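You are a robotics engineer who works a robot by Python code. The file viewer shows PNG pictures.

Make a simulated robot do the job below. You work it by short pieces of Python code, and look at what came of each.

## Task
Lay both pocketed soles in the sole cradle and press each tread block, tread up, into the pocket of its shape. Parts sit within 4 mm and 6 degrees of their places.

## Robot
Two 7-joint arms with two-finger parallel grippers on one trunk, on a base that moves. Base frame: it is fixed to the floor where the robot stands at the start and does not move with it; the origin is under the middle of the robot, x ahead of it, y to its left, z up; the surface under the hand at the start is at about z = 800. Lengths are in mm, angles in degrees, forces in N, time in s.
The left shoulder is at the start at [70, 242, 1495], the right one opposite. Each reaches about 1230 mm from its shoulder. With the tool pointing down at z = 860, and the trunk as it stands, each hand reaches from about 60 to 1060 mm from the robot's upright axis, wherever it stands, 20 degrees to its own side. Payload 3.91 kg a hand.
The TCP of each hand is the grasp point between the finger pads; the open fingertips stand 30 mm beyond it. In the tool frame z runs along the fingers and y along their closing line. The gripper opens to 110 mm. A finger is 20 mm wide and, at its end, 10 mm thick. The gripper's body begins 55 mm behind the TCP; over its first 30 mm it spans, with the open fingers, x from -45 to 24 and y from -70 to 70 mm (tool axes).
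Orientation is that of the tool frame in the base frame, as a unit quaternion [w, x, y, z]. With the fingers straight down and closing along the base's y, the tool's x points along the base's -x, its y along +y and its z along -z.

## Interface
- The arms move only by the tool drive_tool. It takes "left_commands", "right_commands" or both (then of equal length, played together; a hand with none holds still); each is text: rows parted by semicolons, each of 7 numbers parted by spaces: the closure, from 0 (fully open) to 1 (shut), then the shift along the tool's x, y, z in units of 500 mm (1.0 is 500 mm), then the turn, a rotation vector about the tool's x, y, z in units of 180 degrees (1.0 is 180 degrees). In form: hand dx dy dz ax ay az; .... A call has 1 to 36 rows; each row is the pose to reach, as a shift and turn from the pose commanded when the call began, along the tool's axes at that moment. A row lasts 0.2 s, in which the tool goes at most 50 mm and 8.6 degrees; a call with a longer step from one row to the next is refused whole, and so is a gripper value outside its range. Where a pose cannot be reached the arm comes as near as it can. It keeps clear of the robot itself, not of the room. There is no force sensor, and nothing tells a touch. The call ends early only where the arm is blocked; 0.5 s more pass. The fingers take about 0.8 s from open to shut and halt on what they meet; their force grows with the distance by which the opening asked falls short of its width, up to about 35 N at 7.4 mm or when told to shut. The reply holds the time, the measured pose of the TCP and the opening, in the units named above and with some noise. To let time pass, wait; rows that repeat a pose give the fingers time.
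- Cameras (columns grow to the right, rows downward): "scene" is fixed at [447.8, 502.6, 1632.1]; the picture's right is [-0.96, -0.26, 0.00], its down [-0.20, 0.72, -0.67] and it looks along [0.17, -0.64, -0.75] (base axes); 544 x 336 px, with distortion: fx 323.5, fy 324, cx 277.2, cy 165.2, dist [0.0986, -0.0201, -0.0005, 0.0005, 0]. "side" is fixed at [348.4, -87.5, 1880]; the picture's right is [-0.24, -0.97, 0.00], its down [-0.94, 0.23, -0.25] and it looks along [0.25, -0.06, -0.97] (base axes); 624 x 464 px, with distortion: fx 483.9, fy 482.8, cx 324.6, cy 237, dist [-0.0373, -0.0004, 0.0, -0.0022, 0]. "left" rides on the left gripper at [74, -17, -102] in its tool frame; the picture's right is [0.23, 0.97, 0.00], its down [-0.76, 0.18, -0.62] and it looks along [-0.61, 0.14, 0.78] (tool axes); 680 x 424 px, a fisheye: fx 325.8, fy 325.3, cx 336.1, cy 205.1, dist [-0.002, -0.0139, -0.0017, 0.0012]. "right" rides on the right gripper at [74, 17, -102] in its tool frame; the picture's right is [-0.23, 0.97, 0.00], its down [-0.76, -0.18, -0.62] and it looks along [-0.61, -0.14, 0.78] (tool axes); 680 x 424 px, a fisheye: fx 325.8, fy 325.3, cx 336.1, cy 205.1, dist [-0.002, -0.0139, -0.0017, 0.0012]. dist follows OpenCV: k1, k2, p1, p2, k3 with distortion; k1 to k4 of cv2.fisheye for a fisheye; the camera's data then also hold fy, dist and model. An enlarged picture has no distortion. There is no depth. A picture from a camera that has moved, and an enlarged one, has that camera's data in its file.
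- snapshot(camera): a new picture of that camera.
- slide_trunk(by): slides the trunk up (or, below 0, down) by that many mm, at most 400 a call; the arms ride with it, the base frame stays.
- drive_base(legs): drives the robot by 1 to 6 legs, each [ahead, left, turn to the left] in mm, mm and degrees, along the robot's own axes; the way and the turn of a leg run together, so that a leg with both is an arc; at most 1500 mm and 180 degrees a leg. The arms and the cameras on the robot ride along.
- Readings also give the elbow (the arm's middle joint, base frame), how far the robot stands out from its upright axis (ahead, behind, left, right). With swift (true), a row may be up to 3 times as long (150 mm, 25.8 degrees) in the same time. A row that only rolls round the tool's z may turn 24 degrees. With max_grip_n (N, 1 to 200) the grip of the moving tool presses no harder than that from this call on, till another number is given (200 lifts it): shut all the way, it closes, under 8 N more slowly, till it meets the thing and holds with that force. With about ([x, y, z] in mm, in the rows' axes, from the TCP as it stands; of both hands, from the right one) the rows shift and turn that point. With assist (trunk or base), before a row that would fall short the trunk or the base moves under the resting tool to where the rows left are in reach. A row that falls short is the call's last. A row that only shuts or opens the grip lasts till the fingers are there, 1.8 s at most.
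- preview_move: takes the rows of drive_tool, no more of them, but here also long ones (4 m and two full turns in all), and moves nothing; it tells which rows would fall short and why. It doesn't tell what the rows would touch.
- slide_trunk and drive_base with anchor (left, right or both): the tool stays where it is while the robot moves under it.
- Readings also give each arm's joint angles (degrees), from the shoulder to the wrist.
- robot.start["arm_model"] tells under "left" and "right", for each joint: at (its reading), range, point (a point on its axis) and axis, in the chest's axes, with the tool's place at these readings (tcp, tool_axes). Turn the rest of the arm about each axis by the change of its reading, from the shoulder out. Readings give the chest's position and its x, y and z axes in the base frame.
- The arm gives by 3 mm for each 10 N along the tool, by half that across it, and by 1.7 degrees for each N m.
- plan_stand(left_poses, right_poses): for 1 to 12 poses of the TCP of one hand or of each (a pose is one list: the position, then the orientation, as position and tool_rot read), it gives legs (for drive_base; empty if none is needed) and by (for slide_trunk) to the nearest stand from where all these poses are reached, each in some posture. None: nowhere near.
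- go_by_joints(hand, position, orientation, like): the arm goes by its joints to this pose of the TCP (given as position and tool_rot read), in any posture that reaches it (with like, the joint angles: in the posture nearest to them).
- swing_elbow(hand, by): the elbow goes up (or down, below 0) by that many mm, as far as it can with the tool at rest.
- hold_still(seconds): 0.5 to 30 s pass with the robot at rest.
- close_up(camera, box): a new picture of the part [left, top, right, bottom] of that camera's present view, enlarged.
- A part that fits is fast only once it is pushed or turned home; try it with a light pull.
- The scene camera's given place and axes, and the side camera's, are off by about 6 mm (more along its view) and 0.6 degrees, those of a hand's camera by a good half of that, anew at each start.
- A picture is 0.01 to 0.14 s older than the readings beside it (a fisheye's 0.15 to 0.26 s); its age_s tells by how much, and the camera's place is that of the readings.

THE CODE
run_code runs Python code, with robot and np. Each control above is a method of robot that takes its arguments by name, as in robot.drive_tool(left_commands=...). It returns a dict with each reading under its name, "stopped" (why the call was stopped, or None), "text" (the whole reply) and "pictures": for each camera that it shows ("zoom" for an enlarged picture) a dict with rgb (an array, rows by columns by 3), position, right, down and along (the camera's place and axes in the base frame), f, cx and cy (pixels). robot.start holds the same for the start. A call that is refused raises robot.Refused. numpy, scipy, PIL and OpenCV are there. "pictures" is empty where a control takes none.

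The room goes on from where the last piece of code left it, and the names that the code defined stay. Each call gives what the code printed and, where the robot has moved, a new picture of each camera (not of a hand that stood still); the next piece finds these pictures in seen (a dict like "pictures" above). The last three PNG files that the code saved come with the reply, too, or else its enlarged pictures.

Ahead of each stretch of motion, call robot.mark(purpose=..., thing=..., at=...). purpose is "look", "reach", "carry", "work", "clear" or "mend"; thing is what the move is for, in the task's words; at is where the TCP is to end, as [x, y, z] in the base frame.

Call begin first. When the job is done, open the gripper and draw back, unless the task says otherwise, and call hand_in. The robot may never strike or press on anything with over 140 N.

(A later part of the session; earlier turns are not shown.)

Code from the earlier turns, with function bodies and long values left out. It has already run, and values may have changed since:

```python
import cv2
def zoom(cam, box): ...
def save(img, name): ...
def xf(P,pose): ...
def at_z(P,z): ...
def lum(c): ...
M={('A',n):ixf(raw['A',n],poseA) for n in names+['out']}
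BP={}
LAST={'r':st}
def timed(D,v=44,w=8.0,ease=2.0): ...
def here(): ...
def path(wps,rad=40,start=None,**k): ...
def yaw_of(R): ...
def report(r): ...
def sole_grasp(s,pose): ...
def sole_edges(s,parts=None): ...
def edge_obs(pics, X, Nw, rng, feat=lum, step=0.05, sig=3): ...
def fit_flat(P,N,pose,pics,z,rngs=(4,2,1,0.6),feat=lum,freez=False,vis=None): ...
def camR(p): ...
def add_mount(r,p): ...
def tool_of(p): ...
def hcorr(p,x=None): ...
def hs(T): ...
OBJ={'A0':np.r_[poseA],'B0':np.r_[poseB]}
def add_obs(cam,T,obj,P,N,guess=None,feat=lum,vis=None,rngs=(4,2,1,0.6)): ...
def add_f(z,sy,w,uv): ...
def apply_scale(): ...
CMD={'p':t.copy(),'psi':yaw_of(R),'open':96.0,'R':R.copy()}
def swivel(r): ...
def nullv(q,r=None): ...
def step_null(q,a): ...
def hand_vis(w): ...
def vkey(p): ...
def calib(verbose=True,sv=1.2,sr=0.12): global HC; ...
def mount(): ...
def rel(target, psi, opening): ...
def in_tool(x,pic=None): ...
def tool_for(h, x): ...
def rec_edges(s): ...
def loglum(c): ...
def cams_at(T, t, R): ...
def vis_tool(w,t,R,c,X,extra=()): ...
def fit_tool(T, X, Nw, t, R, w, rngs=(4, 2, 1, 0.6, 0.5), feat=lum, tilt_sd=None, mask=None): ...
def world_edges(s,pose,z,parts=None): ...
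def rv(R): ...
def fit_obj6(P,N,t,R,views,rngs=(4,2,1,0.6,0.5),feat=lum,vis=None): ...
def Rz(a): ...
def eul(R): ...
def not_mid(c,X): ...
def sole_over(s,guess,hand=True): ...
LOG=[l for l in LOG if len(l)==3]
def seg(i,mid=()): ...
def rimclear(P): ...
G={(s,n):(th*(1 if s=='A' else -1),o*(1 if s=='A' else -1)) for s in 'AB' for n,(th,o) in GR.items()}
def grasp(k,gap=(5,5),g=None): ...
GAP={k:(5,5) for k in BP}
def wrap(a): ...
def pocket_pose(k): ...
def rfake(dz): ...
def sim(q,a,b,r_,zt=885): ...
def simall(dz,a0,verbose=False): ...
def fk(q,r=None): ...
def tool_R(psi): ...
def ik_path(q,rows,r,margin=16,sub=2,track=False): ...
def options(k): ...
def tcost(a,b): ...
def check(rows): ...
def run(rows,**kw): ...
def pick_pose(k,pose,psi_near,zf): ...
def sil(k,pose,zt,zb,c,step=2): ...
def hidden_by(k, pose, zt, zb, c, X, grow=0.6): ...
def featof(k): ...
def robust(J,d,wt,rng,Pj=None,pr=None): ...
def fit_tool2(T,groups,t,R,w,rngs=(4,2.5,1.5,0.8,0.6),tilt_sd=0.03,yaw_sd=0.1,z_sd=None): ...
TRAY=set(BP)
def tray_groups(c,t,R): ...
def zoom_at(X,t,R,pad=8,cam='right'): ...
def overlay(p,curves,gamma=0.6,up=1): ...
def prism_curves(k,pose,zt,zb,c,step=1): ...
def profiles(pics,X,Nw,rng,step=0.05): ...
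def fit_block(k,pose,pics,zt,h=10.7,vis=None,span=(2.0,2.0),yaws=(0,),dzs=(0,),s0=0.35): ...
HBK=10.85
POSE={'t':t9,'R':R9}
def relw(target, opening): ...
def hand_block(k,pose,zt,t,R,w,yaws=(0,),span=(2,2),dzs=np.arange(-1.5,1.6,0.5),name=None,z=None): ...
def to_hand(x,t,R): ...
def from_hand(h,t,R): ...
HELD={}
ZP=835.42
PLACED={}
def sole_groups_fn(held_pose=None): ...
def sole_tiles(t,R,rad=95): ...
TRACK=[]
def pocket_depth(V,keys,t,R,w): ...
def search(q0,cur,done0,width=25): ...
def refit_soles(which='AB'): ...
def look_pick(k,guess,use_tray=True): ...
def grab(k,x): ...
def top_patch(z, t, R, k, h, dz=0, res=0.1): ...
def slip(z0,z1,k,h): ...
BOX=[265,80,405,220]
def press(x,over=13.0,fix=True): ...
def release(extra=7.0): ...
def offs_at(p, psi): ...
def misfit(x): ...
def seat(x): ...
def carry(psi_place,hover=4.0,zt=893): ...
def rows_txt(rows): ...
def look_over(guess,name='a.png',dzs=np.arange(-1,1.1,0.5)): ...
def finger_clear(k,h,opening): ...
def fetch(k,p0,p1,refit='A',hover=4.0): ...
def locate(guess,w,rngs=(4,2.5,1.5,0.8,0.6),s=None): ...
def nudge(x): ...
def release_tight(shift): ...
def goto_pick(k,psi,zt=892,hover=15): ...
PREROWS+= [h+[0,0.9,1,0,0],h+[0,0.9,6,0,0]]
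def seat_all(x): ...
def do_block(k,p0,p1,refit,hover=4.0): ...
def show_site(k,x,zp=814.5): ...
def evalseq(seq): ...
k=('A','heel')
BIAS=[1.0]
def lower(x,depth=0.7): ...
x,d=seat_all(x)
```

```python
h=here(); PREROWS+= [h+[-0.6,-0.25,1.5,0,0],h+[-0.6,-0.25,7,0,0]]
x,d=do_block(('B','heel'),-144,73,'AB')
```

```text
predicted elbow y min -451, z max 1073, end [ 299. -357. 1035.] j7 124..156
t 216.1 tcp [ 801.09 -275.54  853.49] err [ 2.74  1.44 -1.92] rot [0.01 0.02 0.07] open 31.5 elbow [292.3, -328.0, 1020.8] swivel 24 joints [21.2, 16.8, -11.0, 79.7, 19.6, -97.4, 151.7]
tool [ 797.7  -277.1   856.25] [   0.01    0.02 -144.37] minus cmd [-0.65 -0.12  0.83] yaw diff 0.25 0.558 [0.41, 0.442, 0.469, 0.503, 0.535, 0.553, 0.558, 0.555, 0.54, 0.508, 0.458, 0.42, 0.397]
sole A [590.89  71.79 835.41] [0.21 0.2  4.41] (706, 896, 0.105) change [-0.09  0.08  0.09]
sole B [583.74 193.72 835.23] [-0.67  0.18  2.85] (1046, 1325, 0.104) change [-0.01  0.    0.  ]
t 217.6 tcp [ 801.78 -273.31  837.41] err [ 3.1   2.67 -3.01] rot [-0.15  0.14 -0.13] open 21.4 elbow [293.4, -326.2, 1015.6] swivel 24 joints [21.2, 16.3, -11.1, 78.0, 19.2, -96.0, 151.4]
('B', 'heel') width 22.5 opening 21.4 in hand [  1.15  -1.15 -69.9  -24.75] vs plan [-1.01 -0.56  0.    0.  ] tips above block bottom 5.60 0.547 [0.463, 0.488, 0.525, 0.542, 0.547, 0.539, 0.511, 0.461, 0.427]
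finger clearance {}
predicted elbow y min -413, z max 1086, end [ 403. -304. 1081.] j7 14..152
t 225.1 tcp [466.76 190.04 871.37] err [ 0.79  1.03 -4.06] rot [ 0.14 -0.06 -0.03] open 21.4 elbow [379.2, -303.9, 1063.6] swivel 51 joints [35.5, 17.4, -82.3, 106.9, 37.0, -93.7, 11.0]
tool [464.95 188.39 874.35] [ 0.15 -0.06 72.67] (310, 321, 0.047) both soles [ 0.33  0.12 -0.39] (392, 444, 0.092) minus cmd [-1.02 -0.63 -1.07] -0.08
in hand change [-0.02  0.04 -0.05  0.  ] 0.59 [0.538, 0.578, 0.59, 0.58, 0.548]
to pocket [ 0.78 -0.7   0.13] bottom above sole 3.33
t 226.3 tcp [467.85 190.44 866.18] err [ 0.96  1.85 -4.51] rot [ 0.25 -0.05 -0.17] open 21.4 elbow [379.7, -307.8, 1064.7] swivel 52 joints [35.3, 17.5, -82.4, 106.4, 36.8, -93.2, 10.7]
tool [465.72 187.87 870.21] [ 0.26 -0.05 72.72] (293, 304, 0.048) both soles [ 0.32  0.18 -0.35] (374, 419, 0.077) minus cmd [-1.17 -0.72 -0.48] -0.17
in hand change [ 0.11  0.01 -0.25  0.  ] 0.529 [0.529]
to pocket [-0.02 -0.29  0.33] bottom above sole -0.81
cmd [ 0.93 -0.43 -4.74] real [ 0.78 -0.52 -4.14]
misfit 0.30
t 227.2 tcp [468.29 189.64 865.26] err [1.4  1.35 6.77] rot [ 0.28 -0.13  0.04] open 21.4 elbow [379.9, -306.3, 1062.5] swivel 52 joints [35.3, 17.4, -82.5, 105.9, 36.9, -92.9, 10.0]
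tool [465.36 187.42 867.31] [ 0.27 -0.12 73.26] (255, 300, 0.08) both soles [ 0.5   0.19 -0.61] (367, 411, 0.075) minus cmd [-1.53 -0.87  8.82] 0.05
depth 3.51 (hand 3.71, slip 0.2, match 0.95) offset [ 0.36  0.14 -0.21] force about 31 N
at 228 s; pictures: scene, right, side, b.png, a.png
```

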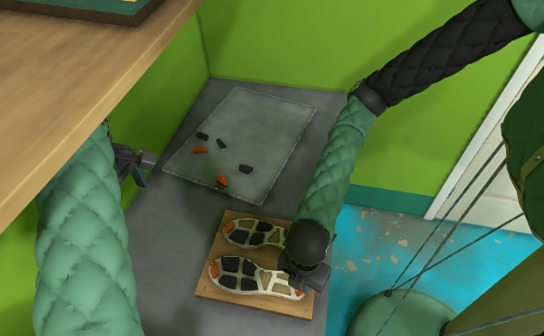

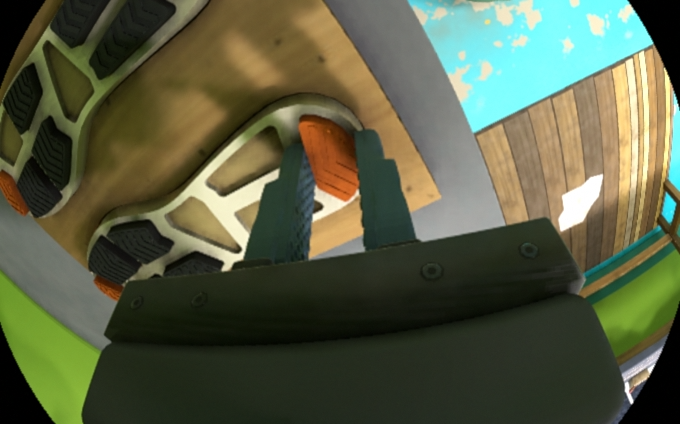

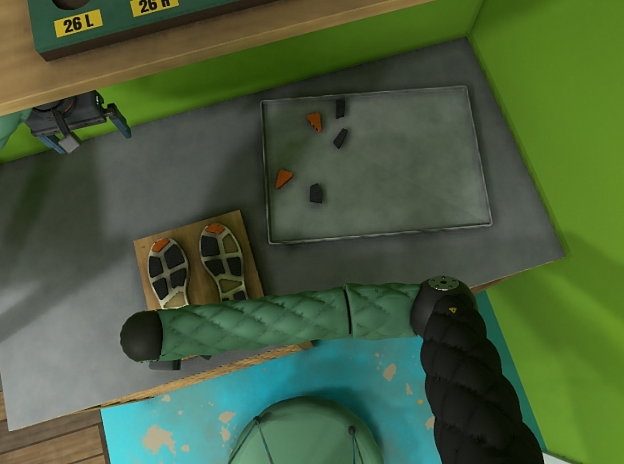

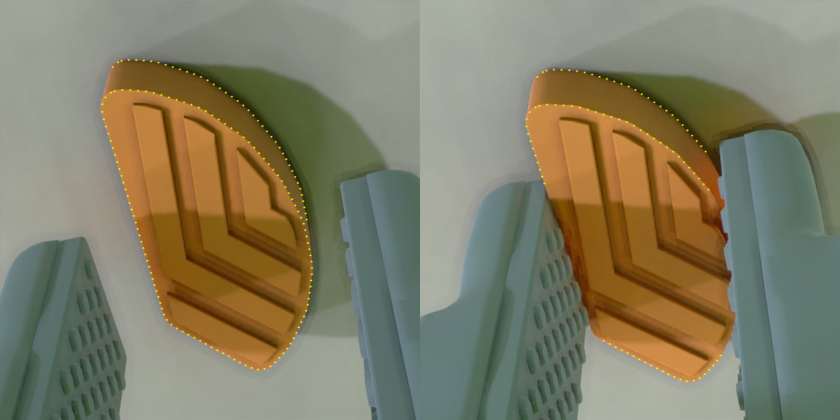

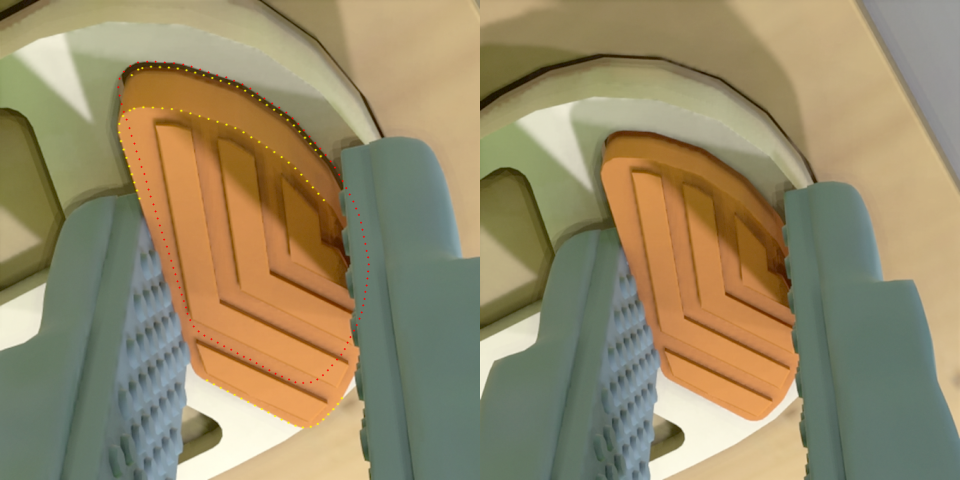

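```python
release()
x,d=do_block(('B','thin'),-42,4,'B')
```

```text
t 228.5 tcp [468.14 189.07 864.15] err [ 1.26  0.78 -3.04] rot [ 0.06 -0.03 -0.08] open 29.4 elbow [378.0, -304.3, 1061.3] swivel 51 joints [35.3, 17.5, -82.5, 106.2, 36.8, -93.0, 10.1]
predicted elbow y min -435, z max 1118, end [ 382. -413. 1116.] j7 10..64
t 233.2 tcp [ 858.38 -254.62  853.31] err [ 0.57  1.97 -2.37] rot [-0.26 -0.08  0.21] open 29.3 elbow [377.8, -421.1, 1114.7] swivel 52 joints [36.3, 29.1, -41.7, 70.2, 43.1, -85.6, 64.2]
tool [ 856.84 -256.03  854.25] [ -0.26  -0.08 -41.78] minus cmd [-0.96  0.55 -1.43] yaw diff -0.80 0.516 [0.25, 0.253, 0.287, 0.32, 0.359, 0.381, 0.436, 0.477, 0.5, 0.506, 0.516, 0.5, 0.449]
sole B [583.28 193.46 835.22] [-0.73  0.15  2.73] (916, 1143, 0.103) change [-0.47 -0.26 -0.12]
t 234.8 tcp [ 857.84 -253.56  840.09] err [ 0.45  2.33 -2.59] rot [-0.22  0.16 -0.16] open 17.4 elbow [379.8, -417.3, 1113.2] swivel 53 joints [36.4, 28.7, -42.6, 68.6, 43.3, -84.3, 65.2]
('B', 'thin') width 19.0 opening 17.4 in hand [ -0.07  -0.03  -0.37 -24.25] vs plan [0.12 0.23 0.25 0.5 ] tips above block bottom 5.10 0.509 [0.392, 0.433, 0.461, 0.485, 0.504, 0.509, 0.491, 0.476, 0.441]
finger clearance {'Bheel': 16.7}
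predicted elbow y min -431, z max 1118, end [ 349. -302. 1040.] j7 65..73
t 240.5 tcp [508.52 172.3  871.11] err [ 1.4   0.47 -3.88] rot [-0.07 -0.02 -0.19] open 17.4 elbow [315.6, -291.9, 1020.5] swivel 39 joints [26.4, 15.8, -68.2, 104.6, 30.1, -98.9, 67.7]
tool [506.43 172.14 873.94] [-0.06 -0.02  3.01] (264, 266, 0.047) both soles [ 0.06  0.05 -0.19] (416, 468, 0.077) minus cmd [-0.69  0.3  -1.05] -0.09
in hand change [-0.12  0.21 -0.15  0.  ] 0.519 [0.513, 0.517, 0.519, 0.514, 0.499]
to pocket [-0.06 -0.8   0.24] bottom above sole 3.42
t 241.4 tcp [507.66 173.22 869.02] err [ 0.45  1.43 -1.16] rot [-0.09 -0.1  -0.01] open 17.4 elbow [318.9, -293.1, 1022.7] swivel 40 joints [26.4, 15.8, -68.3, 104.3, 30.1, -98.6, 67.4]
tool [506.78 171.1  871.72] [-0.08 -0.1   3.29] (262, 264, 0.051) both soles [-0.08  0.03 -0.22] (409, 468, 0.094) minus cmd [-0.43 -0.69  1.54] -0.05
in hand change [ 0.3  -0.23 -0.5  -0.5 ] 0.509 [0.502, 0.509, 0.491, 0.456, 0.446]
to pocket [-0.72  0.46  0.46] bottom above sole 0.70
cmd [ 0.09 -0.05 -4.81] real [ 0.35 -1.04 -2.22]
misfit 0.96
NOT PRESSED
t 242.3 tcp [506.72 172.46 867.55] err [ 0.23  0.21 -1.23] rot [ 0.03 -0.3   0.02] open 17.4 elbow [314.5, -291.1, 1020.6] swivel 39 joints [26.4, 15.9, -68.5, 104.3, 29.9, -98.3, 67.0]
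tool [506.18 171.37 869.85] [ 0.03 -0.29  3.82] (256, 258, 0.052) both soles [-0.03 -0.    0.04] (415, 457, 0.074) minus cmd [-0.31 -0.88  1.07] 0.01
in hand change [-0.56 -0.15 -0.85  0.  ] 0.506 [0.506]
to pocket [0.43 0.38 0.79] bottom above sole -1.17
cmd [-0.72  0.46 -1.4 ] real [-0.6   0.27 -1.87]
misfit 0.58
t 243.5 tcp [507.12 174.08 863.88] err [0.2  1.44 6.93] rot [-0.14  0.33 -0.21] open 17.4 elbow [318.6, -288.8, 1022.8] swivel 40 joints [26.9, 15.7, -69.0, 103.4, 30.8, -97.9, 66.6]
tool [505.96 171.96 867.18] [-0.13  0.33  4.46] (243, 243, 0.053) both soles [-0.    0.02 -0.08] (367, 435, 0.071) minus cmd [-0.96 -0.68 10.23] -0.13
depth 3.24 (hand 3.84, slip 0.6, match 0.71) offset [ 0.65 -0.2   0.14] force about 31 N
at 244 s; pictures: scene, right, side, b.png, a.png
```

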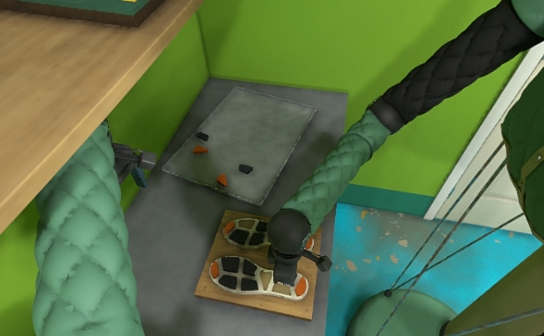

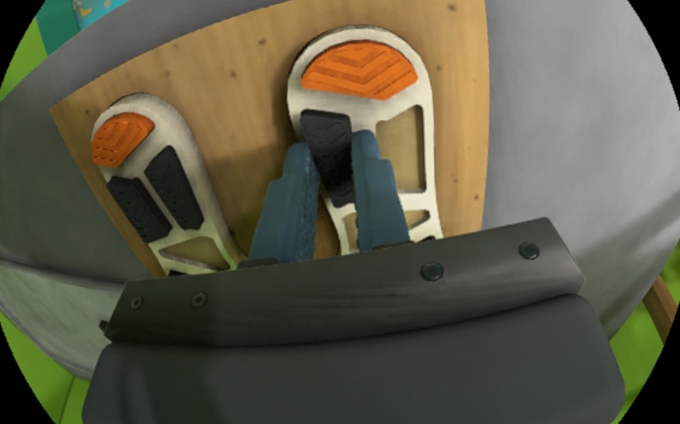

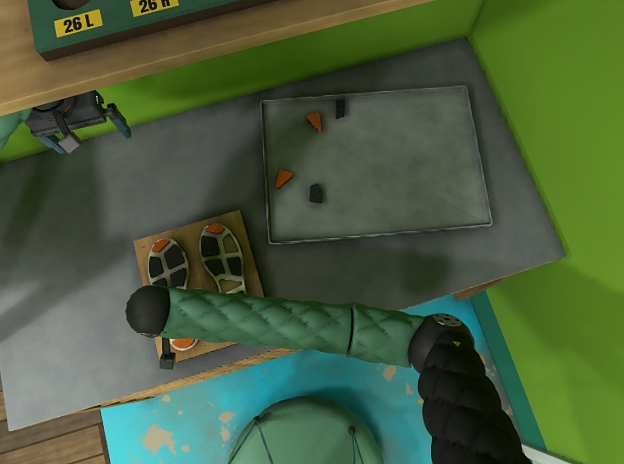

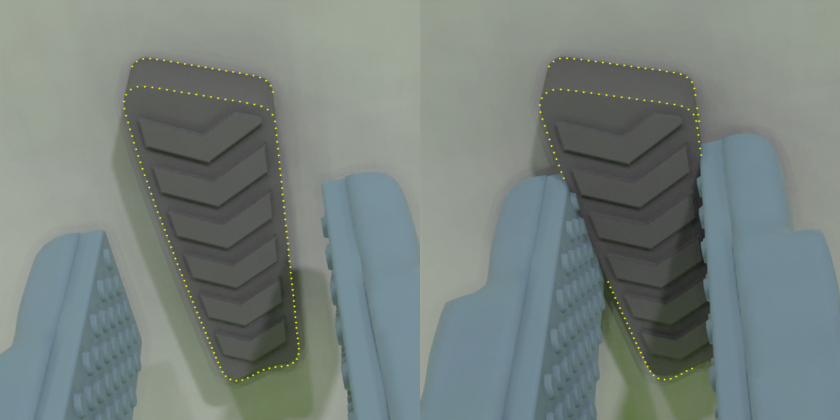

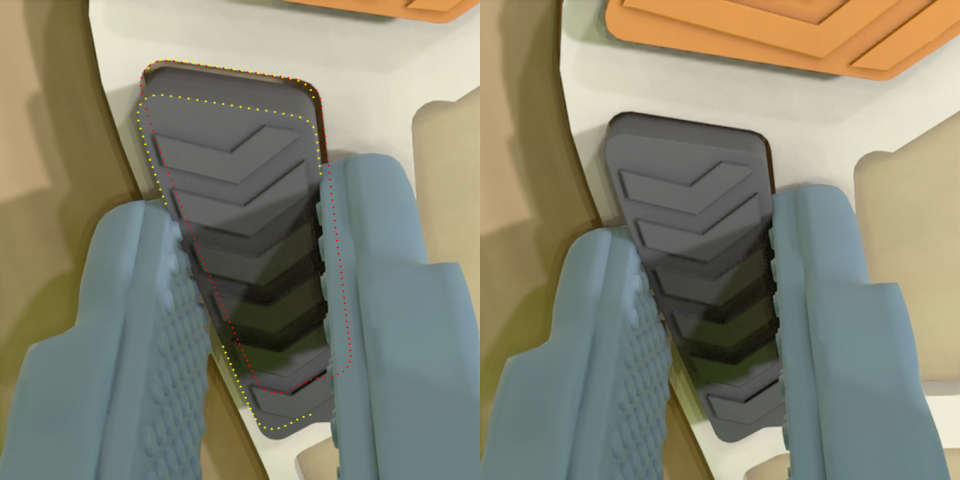

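```python
print(BOX)
p=robot.snapshot(camera='right')['pictures']['right']
save(p['rgb'],'a.png')
z=zoom('right',BOX); save((z['rgb']/255)**0.55*255,'b.png')
```

```text
[265, 80, 405, 220]
at 244 s; pictures: a.png, b.png
```

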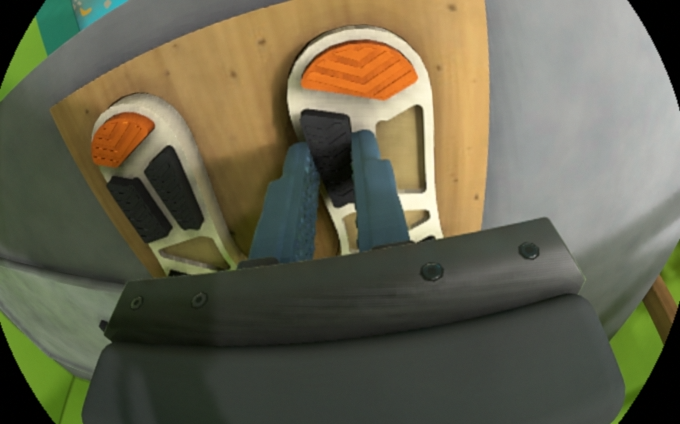

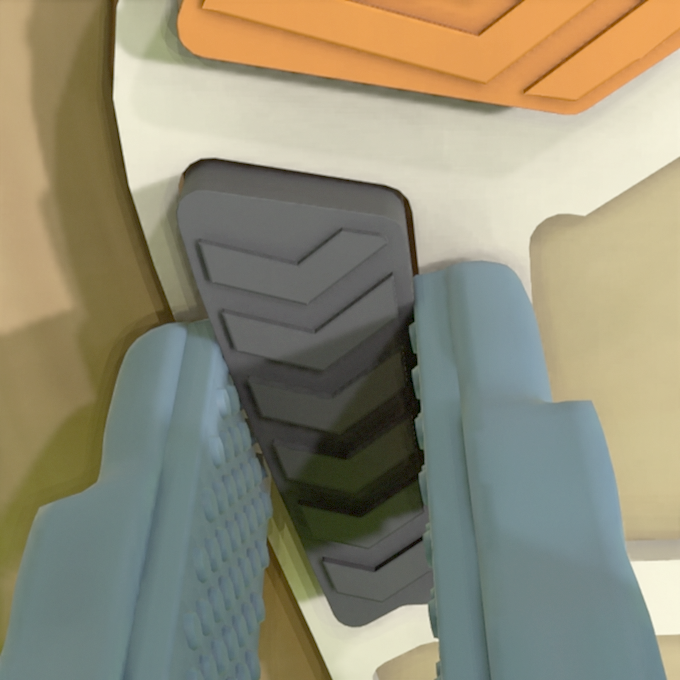

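```python
k=('B','thin'); t,R=POSE['t'],POSE['R']; print(t,rv(R),HBK,ZP,HELD['defl'],HELD['h'])
z=zoom('right',BOX); p=cams_at([z],t,R)[0]; pp=pocket_pose(k)
zt=ZP-3.4+HBK
X,_,_=prism_curves(k,pp,zt,ZP,p['position'],2)
img=overlay(p,[(X,(255,255,0)),(at_z(xf(M[k],OBJ[k[0]]),ZP)[::2],(255,0,0))],gamma=0.55)
save(img,'a.png')
```

```text
[505.95682406 171.95668809 867.17517308] [-0.13  0.33  4.46] 10.85 835.42 9.155173084103353 [ -0.44981577  -0.20790564  -1.87438599 -24.75      ]
at 244 s; pictures: a.png
```

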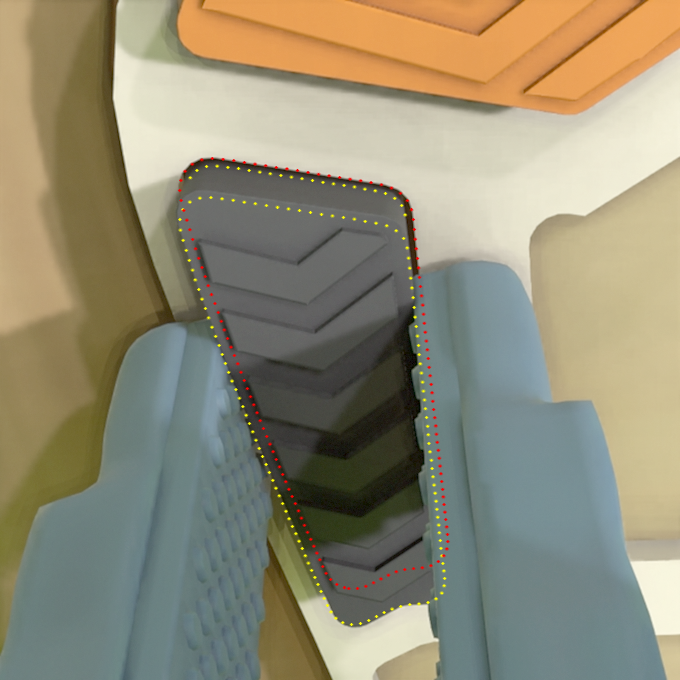

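```python
z0=zoom('right',[230,10,450,230])
h=here(); u=h+[0,0,HELD['defl']+2.6,0,0]
robot.mark(purpose='work',thing='tread block',at=u[:3].tolist())
run([h+[0,0,HELD['defl']-0.6,0,0],u,u])
z1=zoom('right',[230,10,450,230])
save((np.hstack([z0['rgb'],z1['rgb']])/255)**0.55*255,'a.png')
d=np.abs(z0['rgb'].astype(float)-z1['rgb']); save(d*4,'b.png')
```

```text
t 244.5 tcp [507.38 173.05 865.56] err [ 0.46  0.41 -3.14] rot [-0.15 -0.05 -0.3 ] open 17.4 elbow [319.7, -291.3, 1021.8] swivel 40 joints [26.8, 15.8, -69.0, 103.9, 30.4, -98.1, 66.8]
at 245 s; pictures: scene, side, a.png, b.png
```

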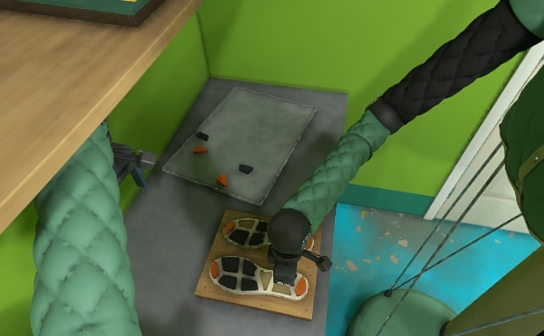

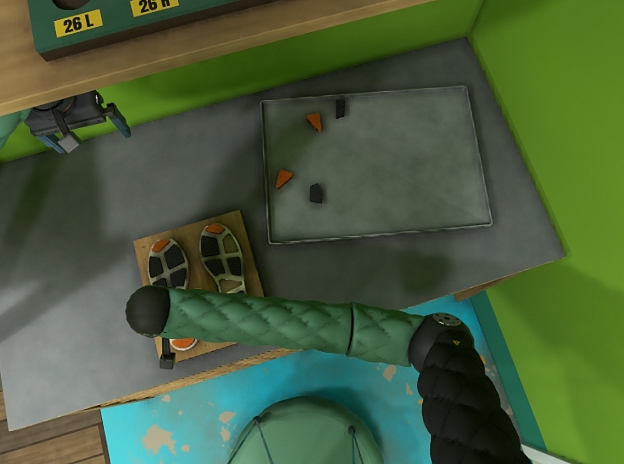

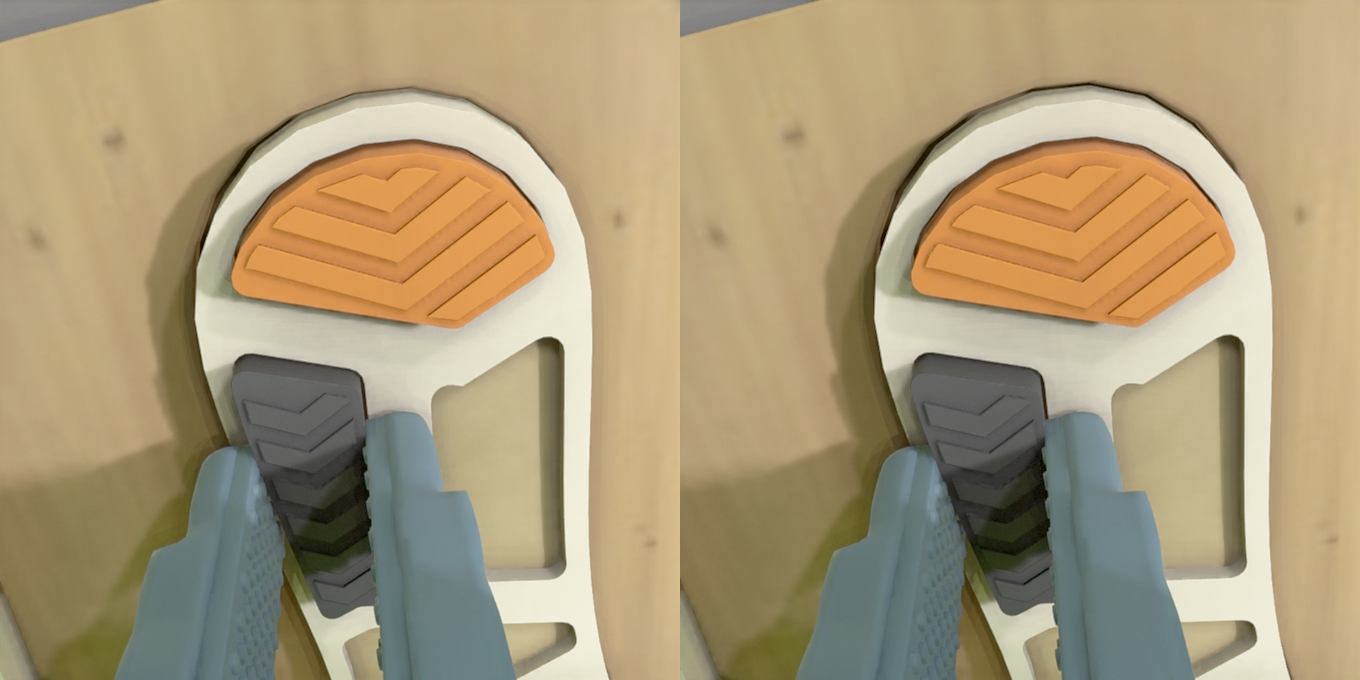

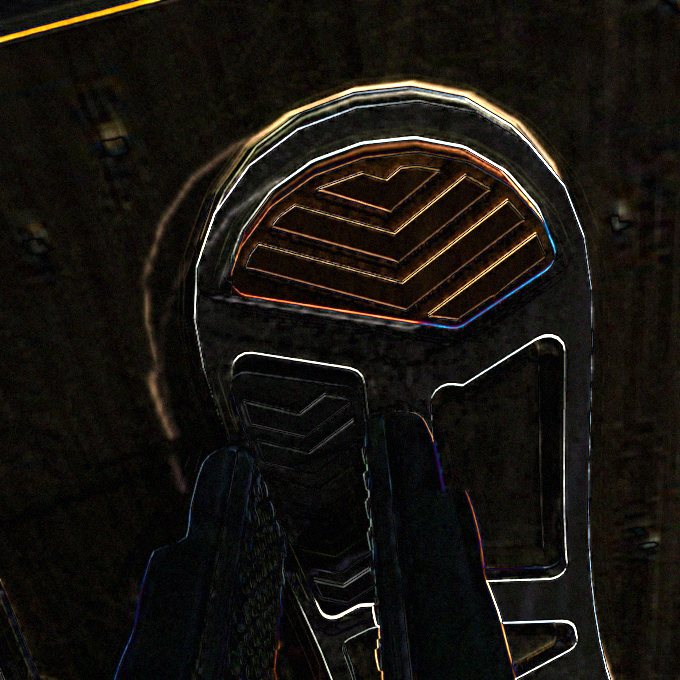

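```python
def shift_of(a,b,box):
    A=cv2.cvtColor(a,cv2.COLOR_RGB2GRAY).astype(np.float32); B=cv2.cvtColor(b,cv2.COLOR_RGB2GRAY).astype(np.float32)
    x0,y0,x1,y1=box; T=A[y0:y1,x0:x1]; m=14
    S=B[max(y0-m,0):y1+m,max(x0-m,0):x1+m]; r=cv2.matchTemplate(S,T,cv2.TM_CCOEFF_NORMED)
    r=cv2.resize(r,None,fx=8,fy=8,interpolation=cv2.INTER_CUBIC); j=np.unravel_index(r.argmax(),r.shape)
    return round((j[1]+0.5)/8-0.5-(x0-max(x0-m,0)),2),round((j[0]+0.5)/8-0.5-(y0-max(y0-m,0)),2),round(float(r.max()),2)
for n,b in dict(knot1=(85,110,140,160),knot2=(15,215,65,265),knot3=(600,195,640,240),knot4=(630,520,665,565),heel=(280,160,500,290),rectnear=(500,325,580,380),rectfar=(520,545,580,590),tri=(520,610,590,655),blocknear=(245,385,355,440),blockfar=(315,570,365,620)).items():
    print(n,shift_of(z0['rgb'],z1['rgb'],b))
```

```text
knot1 (np.float64(-0.31), np.float64(-4.56), 1.0)
knot2 (np.float64(-0.31), np.float64(-3.69), 0.99)
knot3 (np.float64(1.81), np.float64(-5.19), 0.99)
knot4 (np.float64(1.56), np.float64(-3.56), 0.99)
heel (np.float64(-0.19), np.float64(-1.69), 0.99)
rectnear (np.float64(0.31), np.float64(-2.06), 1.0)
rectfar (np.float64(0.44), np.float64(-1.81), 1.0)
tri (np.float64(0.44), np.float64(-1.81), 1.0)
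blocknear (np.float64(-0.31), np.float64(1.69), 0.97)
blockfar (np.float64(0.19), np.float64(-2.94), 1.0)
at 245 s; pictures: none, as the robot has not moved
```

```python
t_old=POSE['t'].copy(); R_old=POSE['R'].copy(); nT=len(TRACK)
print('before',t_old.round(2),rv(R_old))
w=LAST['r']['right_opening']
tA,RA=locate(t_old+[0,0,1],w,s='A'); tB,RB=locate(t_old+[0,0,1],w,s='B'); del TRACK[nT:]
print(CMD['p'],[ (l[0]['p'][2].round(2), l[1]['e'].round(2), l[1]['er'].round(2)) for l in LOG[-6:]])
z=zoom('right',BOX); p=cams_at([z],tB,RB)[0]; pp=pocket_pose(k); zt=ZP-3.4+HBK
X,_,_=prism_curves(k,pp,zt,ZP,p['position'],2)
save(overlay(p,[(X,(255,255,0)),(at_z(xf(M[k],OBJ[k[0]]),ZP)[::2],(255,0,0))],gamma=0.55),'a.png')
```

```text
before [505.96 171.96 867.18] [-0.13  0.33  4.46]
tool [506.25 171.85 866.8 ] [-0.14 -0.05  4.34] (153, 191, 0.074) both soles [-0.09  0.12  0.12] (393, 437, 0.08) minus cmd [-0.66 -0.79 -1.91] -0.25
tool [506.05 171.93 867.04] [-0.14 -0.05  4.37] (244, 246, 0.056) both soles [ 0.1   0.03 -0.13] (393, 436, 0.079) minus cmd [-0.86 -0.7  -1.66] -0.23
[506.9140568  172.63504771 868.70466116] [(np.float64(842.68), array([ 0.45,  2.33, -2.59]), array([-0.22,  0.16, -0.16])), (np.float64(874.99), array([ 1.4 ,  0.47, -3.88]), array([-0.07, -0.02, -0.19])), (np.float64(870.18), array([ 0.45,  1.43, -1.16]), array([-0.09, -0.1 , -0.01])), (np.float64(868.78), array([ 0.23,  0.21, -1.23]), array([ 0.03, -0.3 ,  0.02])), (np.float64(856.95), array([0.2 , 1.44, 6.93]), array([-0.14,  0.33, -0.21])), (np.float64(868.7), array([ 0.46,  0.41, -3.14]), array([-0.15, -0.05, -0.3 ]))]
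at 245 s; pictures: a.png
```

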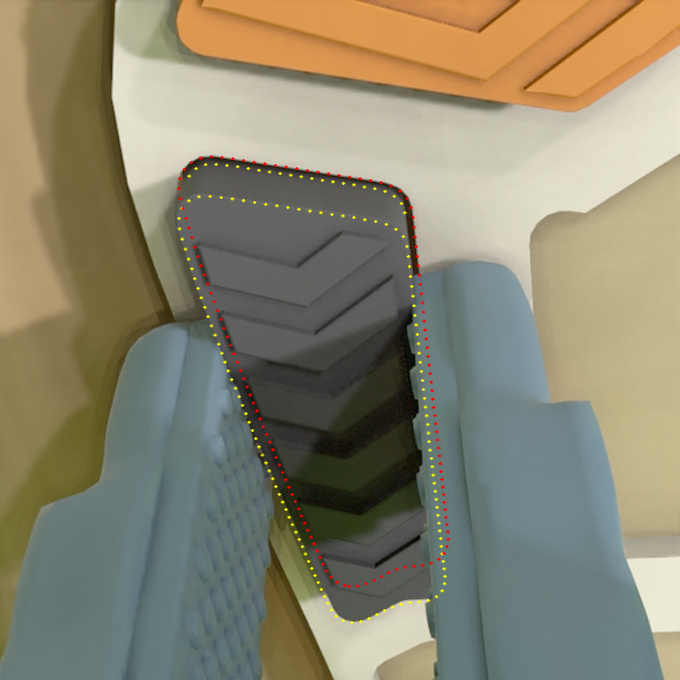

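```python
z0=zoom('right',[230,10,450,230])
u=here()+[0,0,2.5,0,0]
robot.mark(purpose='work',thing='tread block',at=u[:3].tolist())
run([u,u])
z1=zoom('right',[230,10,450,230])
for n,b in dict(knot1=(85,110,140,160),knot2=(15,215,65,265),knot3=(600,195,640,240),knot4=(630,520,665,565),heel=(280,160,500,290),rectnear=(500,325,580,380),rectfar=(520,545,580,590),tri=(520,610,590,655),blocknear=(245,385,355,440),blockfar=(315,570,365,620)).items():
    print(n,shift_of(z0['rgb'],z1['rgb'],b))
nT=len(TRACK); w=LAST['r']['right_opening']
tA,RA=locate(t_old+[0,0,1],w,s='A'); tB,RB=locate(t_old+[0,0,1],w,s='B'); del TRACK[nT:]
save((np.hstack([z0['rgb'],z1['rgb']])/255)**0.55*255,'a.png')
```

```text
t 245.6 tcp [507.64 175.09 866.62] err [ 0.72  2.45 -4.58] rot [-0.08 -0.03 -0.28] open 17.4 elbow [319.7, -291.3, 1021.8] swivel 40 joints [26.8, 15.9, -69.0, 104.2, 30.4, -98.3, 66.9]
knot1 (np.float64(1.69), np.float64(-5.19), 0.99)
knot2 (np.float64(3.31), np.float64(-6.31), 0.99)
knot3 (np.float64(-5.44), np.float64(-5.56), 0.98)
knot4 (np.float64(-4.69), np.float64(-8.31), 0.98)
heel (np.float64(-0.31), np.float64(0.69), 0.98)
rectnear (np.float64(-0.19), np.float64(-0.69), 1.0)
rectfar (np.float64(-0.44), np.float64(-2.56), 1.0)
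tri (np.float64(-0.56), np.float64(-3.19), 1.0)
blocknear (np.float64(-0.31), np.float64(0.44), 0.98)
blockfar (np.float64(0.31), np.float64(-1.69), 1.0)
tool [506.46 172.08 869.96] [-0.09 -0.03  4.35] (155, 202, 0.057) both soles [ 0.5  -0.62 -0.59] (208, 378, 0.109) minus cmd [-0.45 -0.55 -1.25] -0.24
tool [506.09 171.8  867.64] [-0.09 -0.03  4.39] (212, 250, 0.067) both soles [ 0.87 -0.34  1.72] (210, 380, 0.11) minus cmd [-0.83 -0.83 -3.56] -0.21
at 246 s; pictures: scene, side, a.png
```

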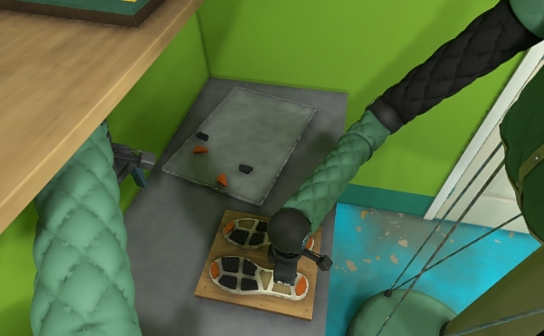

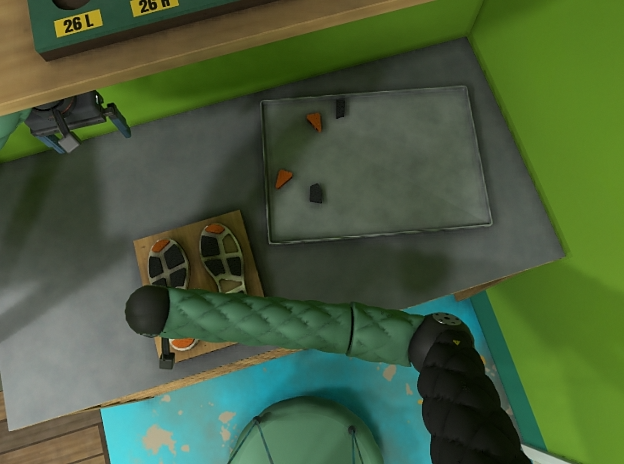

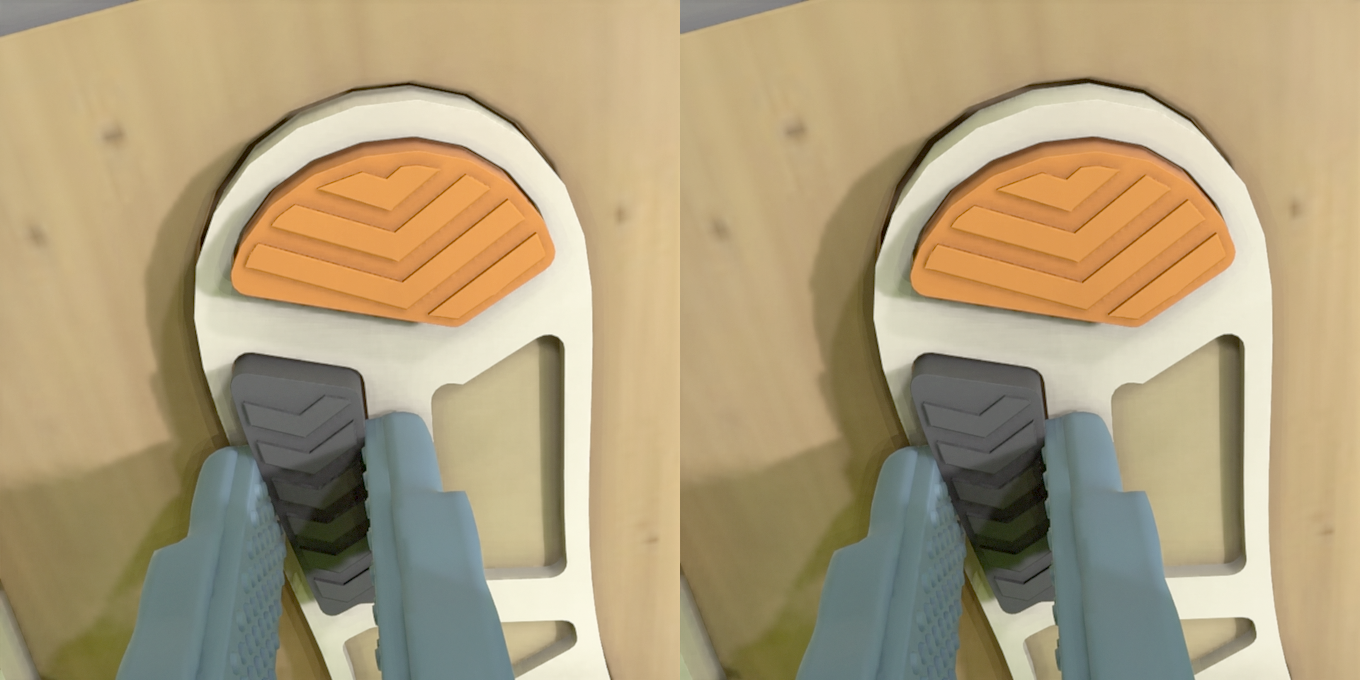

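```python
POSE.update(t=t_old,R=R_old)
HELD['defl']=-4.9; release()
PLAN=search(LAST['r']['right_joint angles'],np.r_[CMD['p'],CMD['psi']],set(PLACED),60); print(PLAN)
print(TRAY, {k_:BP[k_].round(1) for k_ in TRAY}, {k_:(G[k_],GAP[k_]) for k_ in TRAY})
z=zoom('right',[230,10,450,230]); save((z['rgb']/255)**0.55*255,'a.png')
```

```text
t 246.4 tcp [506.31 175.19 864.18] err [-0.6   2.55 -1.53] rot [-0.12  0.01 -0.08] open 26.3 elbow [319.7, -291.3, 1021.8] swivel 40 joints [26.7, 15.8, -69.0, 103.8, 30.3, -97.9, 66.6]
cost 0.3 [(('A', 'fore'), 66, 84, -508), (('A', 'tri'), 56, 184, -444), (('B', 'rect'), 163, 180, -478), (('B', 'tri'), 89, 3, -443)]
[(('A', 'fore'), 66, 84, -508), (('A', 'tri'), 56, 184, -444), (('B', 'rect'), 163, 180, -478), (('B', 'tri'), 89, 3, -443)]
{('B', 'tri'), ('A', 'tri'), ('B', 'rect'), ('A', 'fore')} {('B', 'tri'): array([ 915.7, -207.5,   88.8]), ('A', 'tri'): array([787.7, -98.1, 236.5]), ('B', 'rect'): array([ 934. , -274.8,  -14.2]), ('A', 'fore'): array([ 731.7, -162.9,  -13.2])} {('B', 'tri'): ((-90, -3), (5, 5)), ('A', 'tri'): ((90, 3), (5, 5)), ('B', 'rect'): ((-93, 0), (5, 5)), ('A', 'fore'): ((-10.7, -6), (5, 5))}
at 246 s; pictures: scene, right, side, a.png
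```

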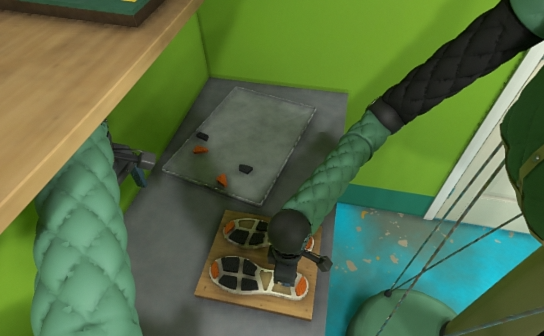

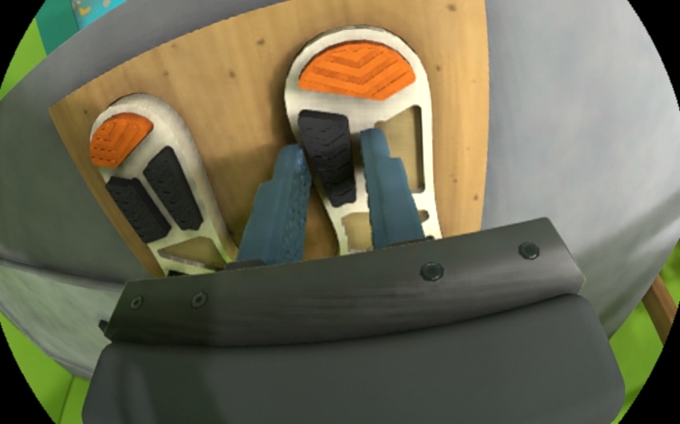

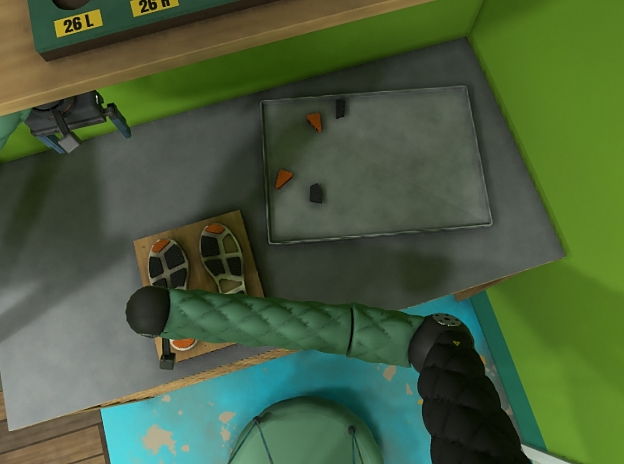

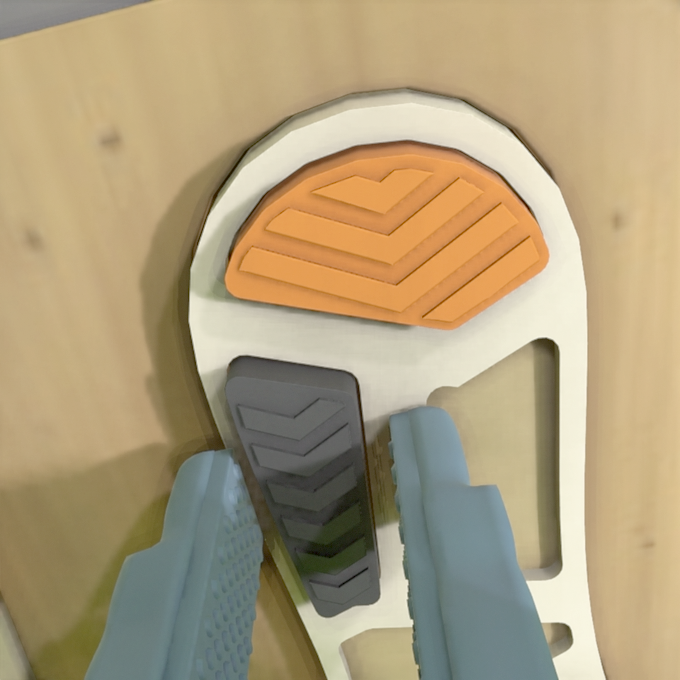

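```python
x=fetch(('B','rect'),-17,0,'B',hover=5.5); print(misfit(x))
```

```text
predicted elbow y min -425, z max 1176, end [ 454. -385. 1173.] j7 34..69
t 251.2 tcp [ 936.3  -275.41  854.8 ] err [ 0.6   1.48 -1.48] rot [ 0.11 -0.18  0.08] open 31.7 elbow [451.3, -386.7, 1163.7] swivel 57 joints [46.3, 25.6, -48.0, 53.4, 48.1, -79.9, 33.4]
tool [ 935.18 -275.57  857.25] [  0.11  -0.18 -17.14] minus cmd [-0.53  1.33  0.97] yaw diff -0.30 0.5 [0.351, 0.405, 0.465, 0.493, 0.5, 0.485, 0.443, 0.413, 0.406, 0.415, 0.416, 0.399, 0.364]
sole B [583.24 193.3  835.29] [-0.68  0.23  2.97] (771, 984, 0.108) change [-0.03 -0.16  0.24]
t 252.8 tcp [ 935.44 -273.79  839.92] err [ 1.    2.62 -0.36] rot [ 0.08 -0.09 -0.01] open 20.9 elbow [448.5, -379.9, 1159.2] swivel 57 joints [46.0, 24.6, -48.0, 51.3, 47.7, -78.6, 33.1]
('B', 'rect') width 22.2 opening 20.9 in hand [  0.09   0.46   3.09 -23.75] vs plan [ 0.13  0.11 -0.    1.  ] tips above block bottom 4.60 0.434 [0.309, 0.35, 0.355, 0.372, 0.397, 0.424, 0.434, 0.402, 0.35]
finger clearance {'Bheel': 22.4, 'Bthin': 2.5}
predicted elbow y min -412, z max 1163, end [ 364. -271. 1042.] j7 33..77
t 258.7 tcp [512.31 203.75 873.74] err [-0.2   0.41 -1.99] rot [-0.08 -0.04 -0.06] open 20.9 elbow [324.6, -262.0, 1017.6] swivel 38 joints [27.1, 12.6, -68.7, 101.9, 29.7, -99.2, 71.3]
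tool [511.36 202.99 875.37] [-0.08 -0.04 -0.09] (74, 104, 0.092) both soles [-0.01 -0.01 -0.94] (189, 228, 0.094) minus cmd [-1.16 -0.34 -0.37] 0.03
in hand change [ 0.36 -0.27 -0.25 -1.  ] 0.527 [0.527, 0.507, 0.487, 0.432, 0.409]
to pocket [0.02 0.25 0.22] bottom above sole 3.41
0.3129603905142003
at 259 s; pictures: scene, right, side, b.png, a.png
```

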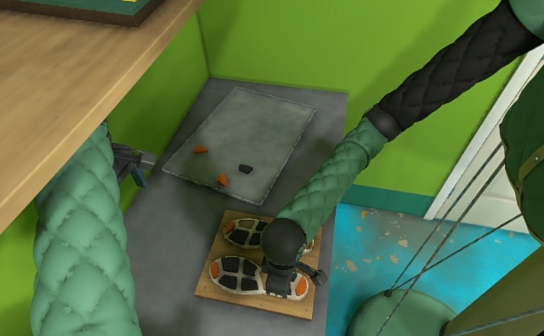

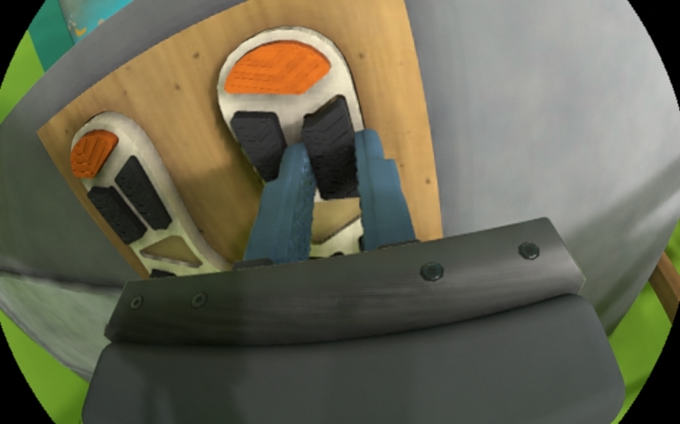

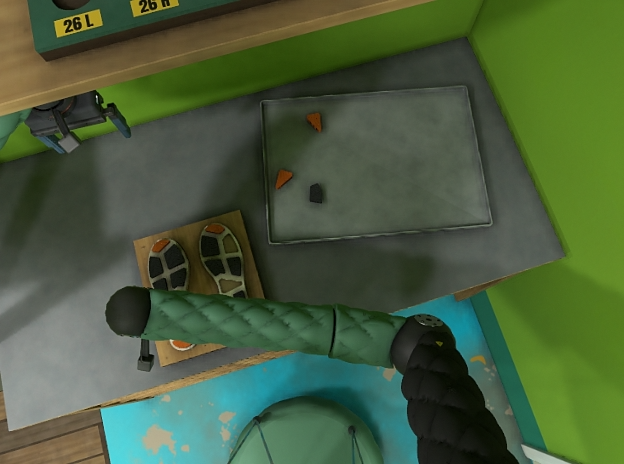

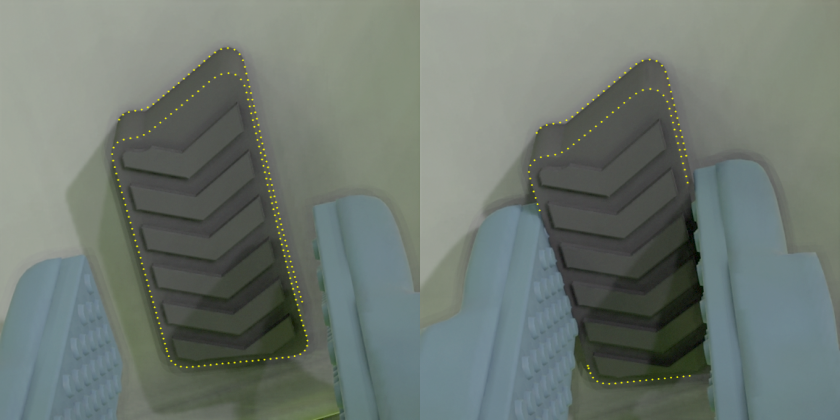

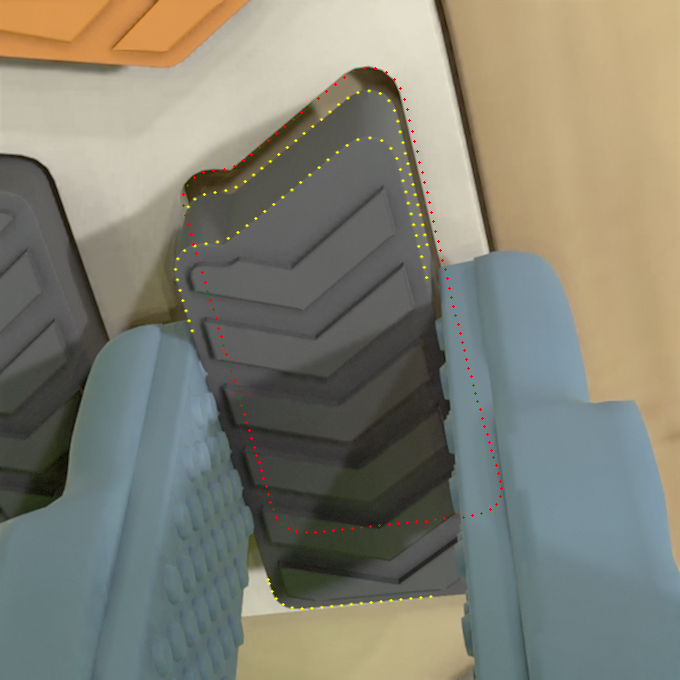

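```python
x,d=seat_all(x); print(d)
```

```text
t 259.8 tcp [512.69 204.99 867.15] err [ 0.    0.99 -3.63] rot [-0.07  0.03 -0.26] open 20.9 elbow [325.1, -262.0, 1017.8] swivel 38 joints [27.0, 12.5, -68.8, 101.3, 29.5, -98.7, 71.1]
tool [511.44 203.08 870.26] [-0.07  0.03 -0.09] (58, 99, 0.104) both soles [ 0.01  0.   -0.62] (155, 208, 0.091) minus cmd [-1.25 -0.92 -0.52] -0.19
in hand change [ 0.02 -0.04  0.05  0.  ] 0.529 [0.529]
to pocket [-0.1   0.19  0.17] bottom above sole -1.38
cmd [ 0.17  0.66 -4.95] real [ 0.1   0.1  -4.79]
misfit 0.25
t 260.8 tcp [513.   205.38 865.75] err [0.4  1.19 6.6 ] rot [-0.34 -0.06  0.01] open 20.9 elbow [323.8, -259.0, 1018.7] swivel 38 joints [27.0, 12.4, -68.9, 100.8, 29.5, -98.5, 70.6]
tool [511.29 202.91 867.25] [-0.34 -0.06  0.35] (73, 100, 0.122) both soles [ 0.29 -0.06 -0.92] (135, 199, 0.098) minus cmd [-1.3  -1.27  8.1 ] 0.08
depth 4.68 (hand 4.68, slip -0.0, match 0.98) offset [-0.22  0.42 -0.27] force about 28 N
4.6811380157370195
at 261 s; pictures: scene, right, side, a.png
```

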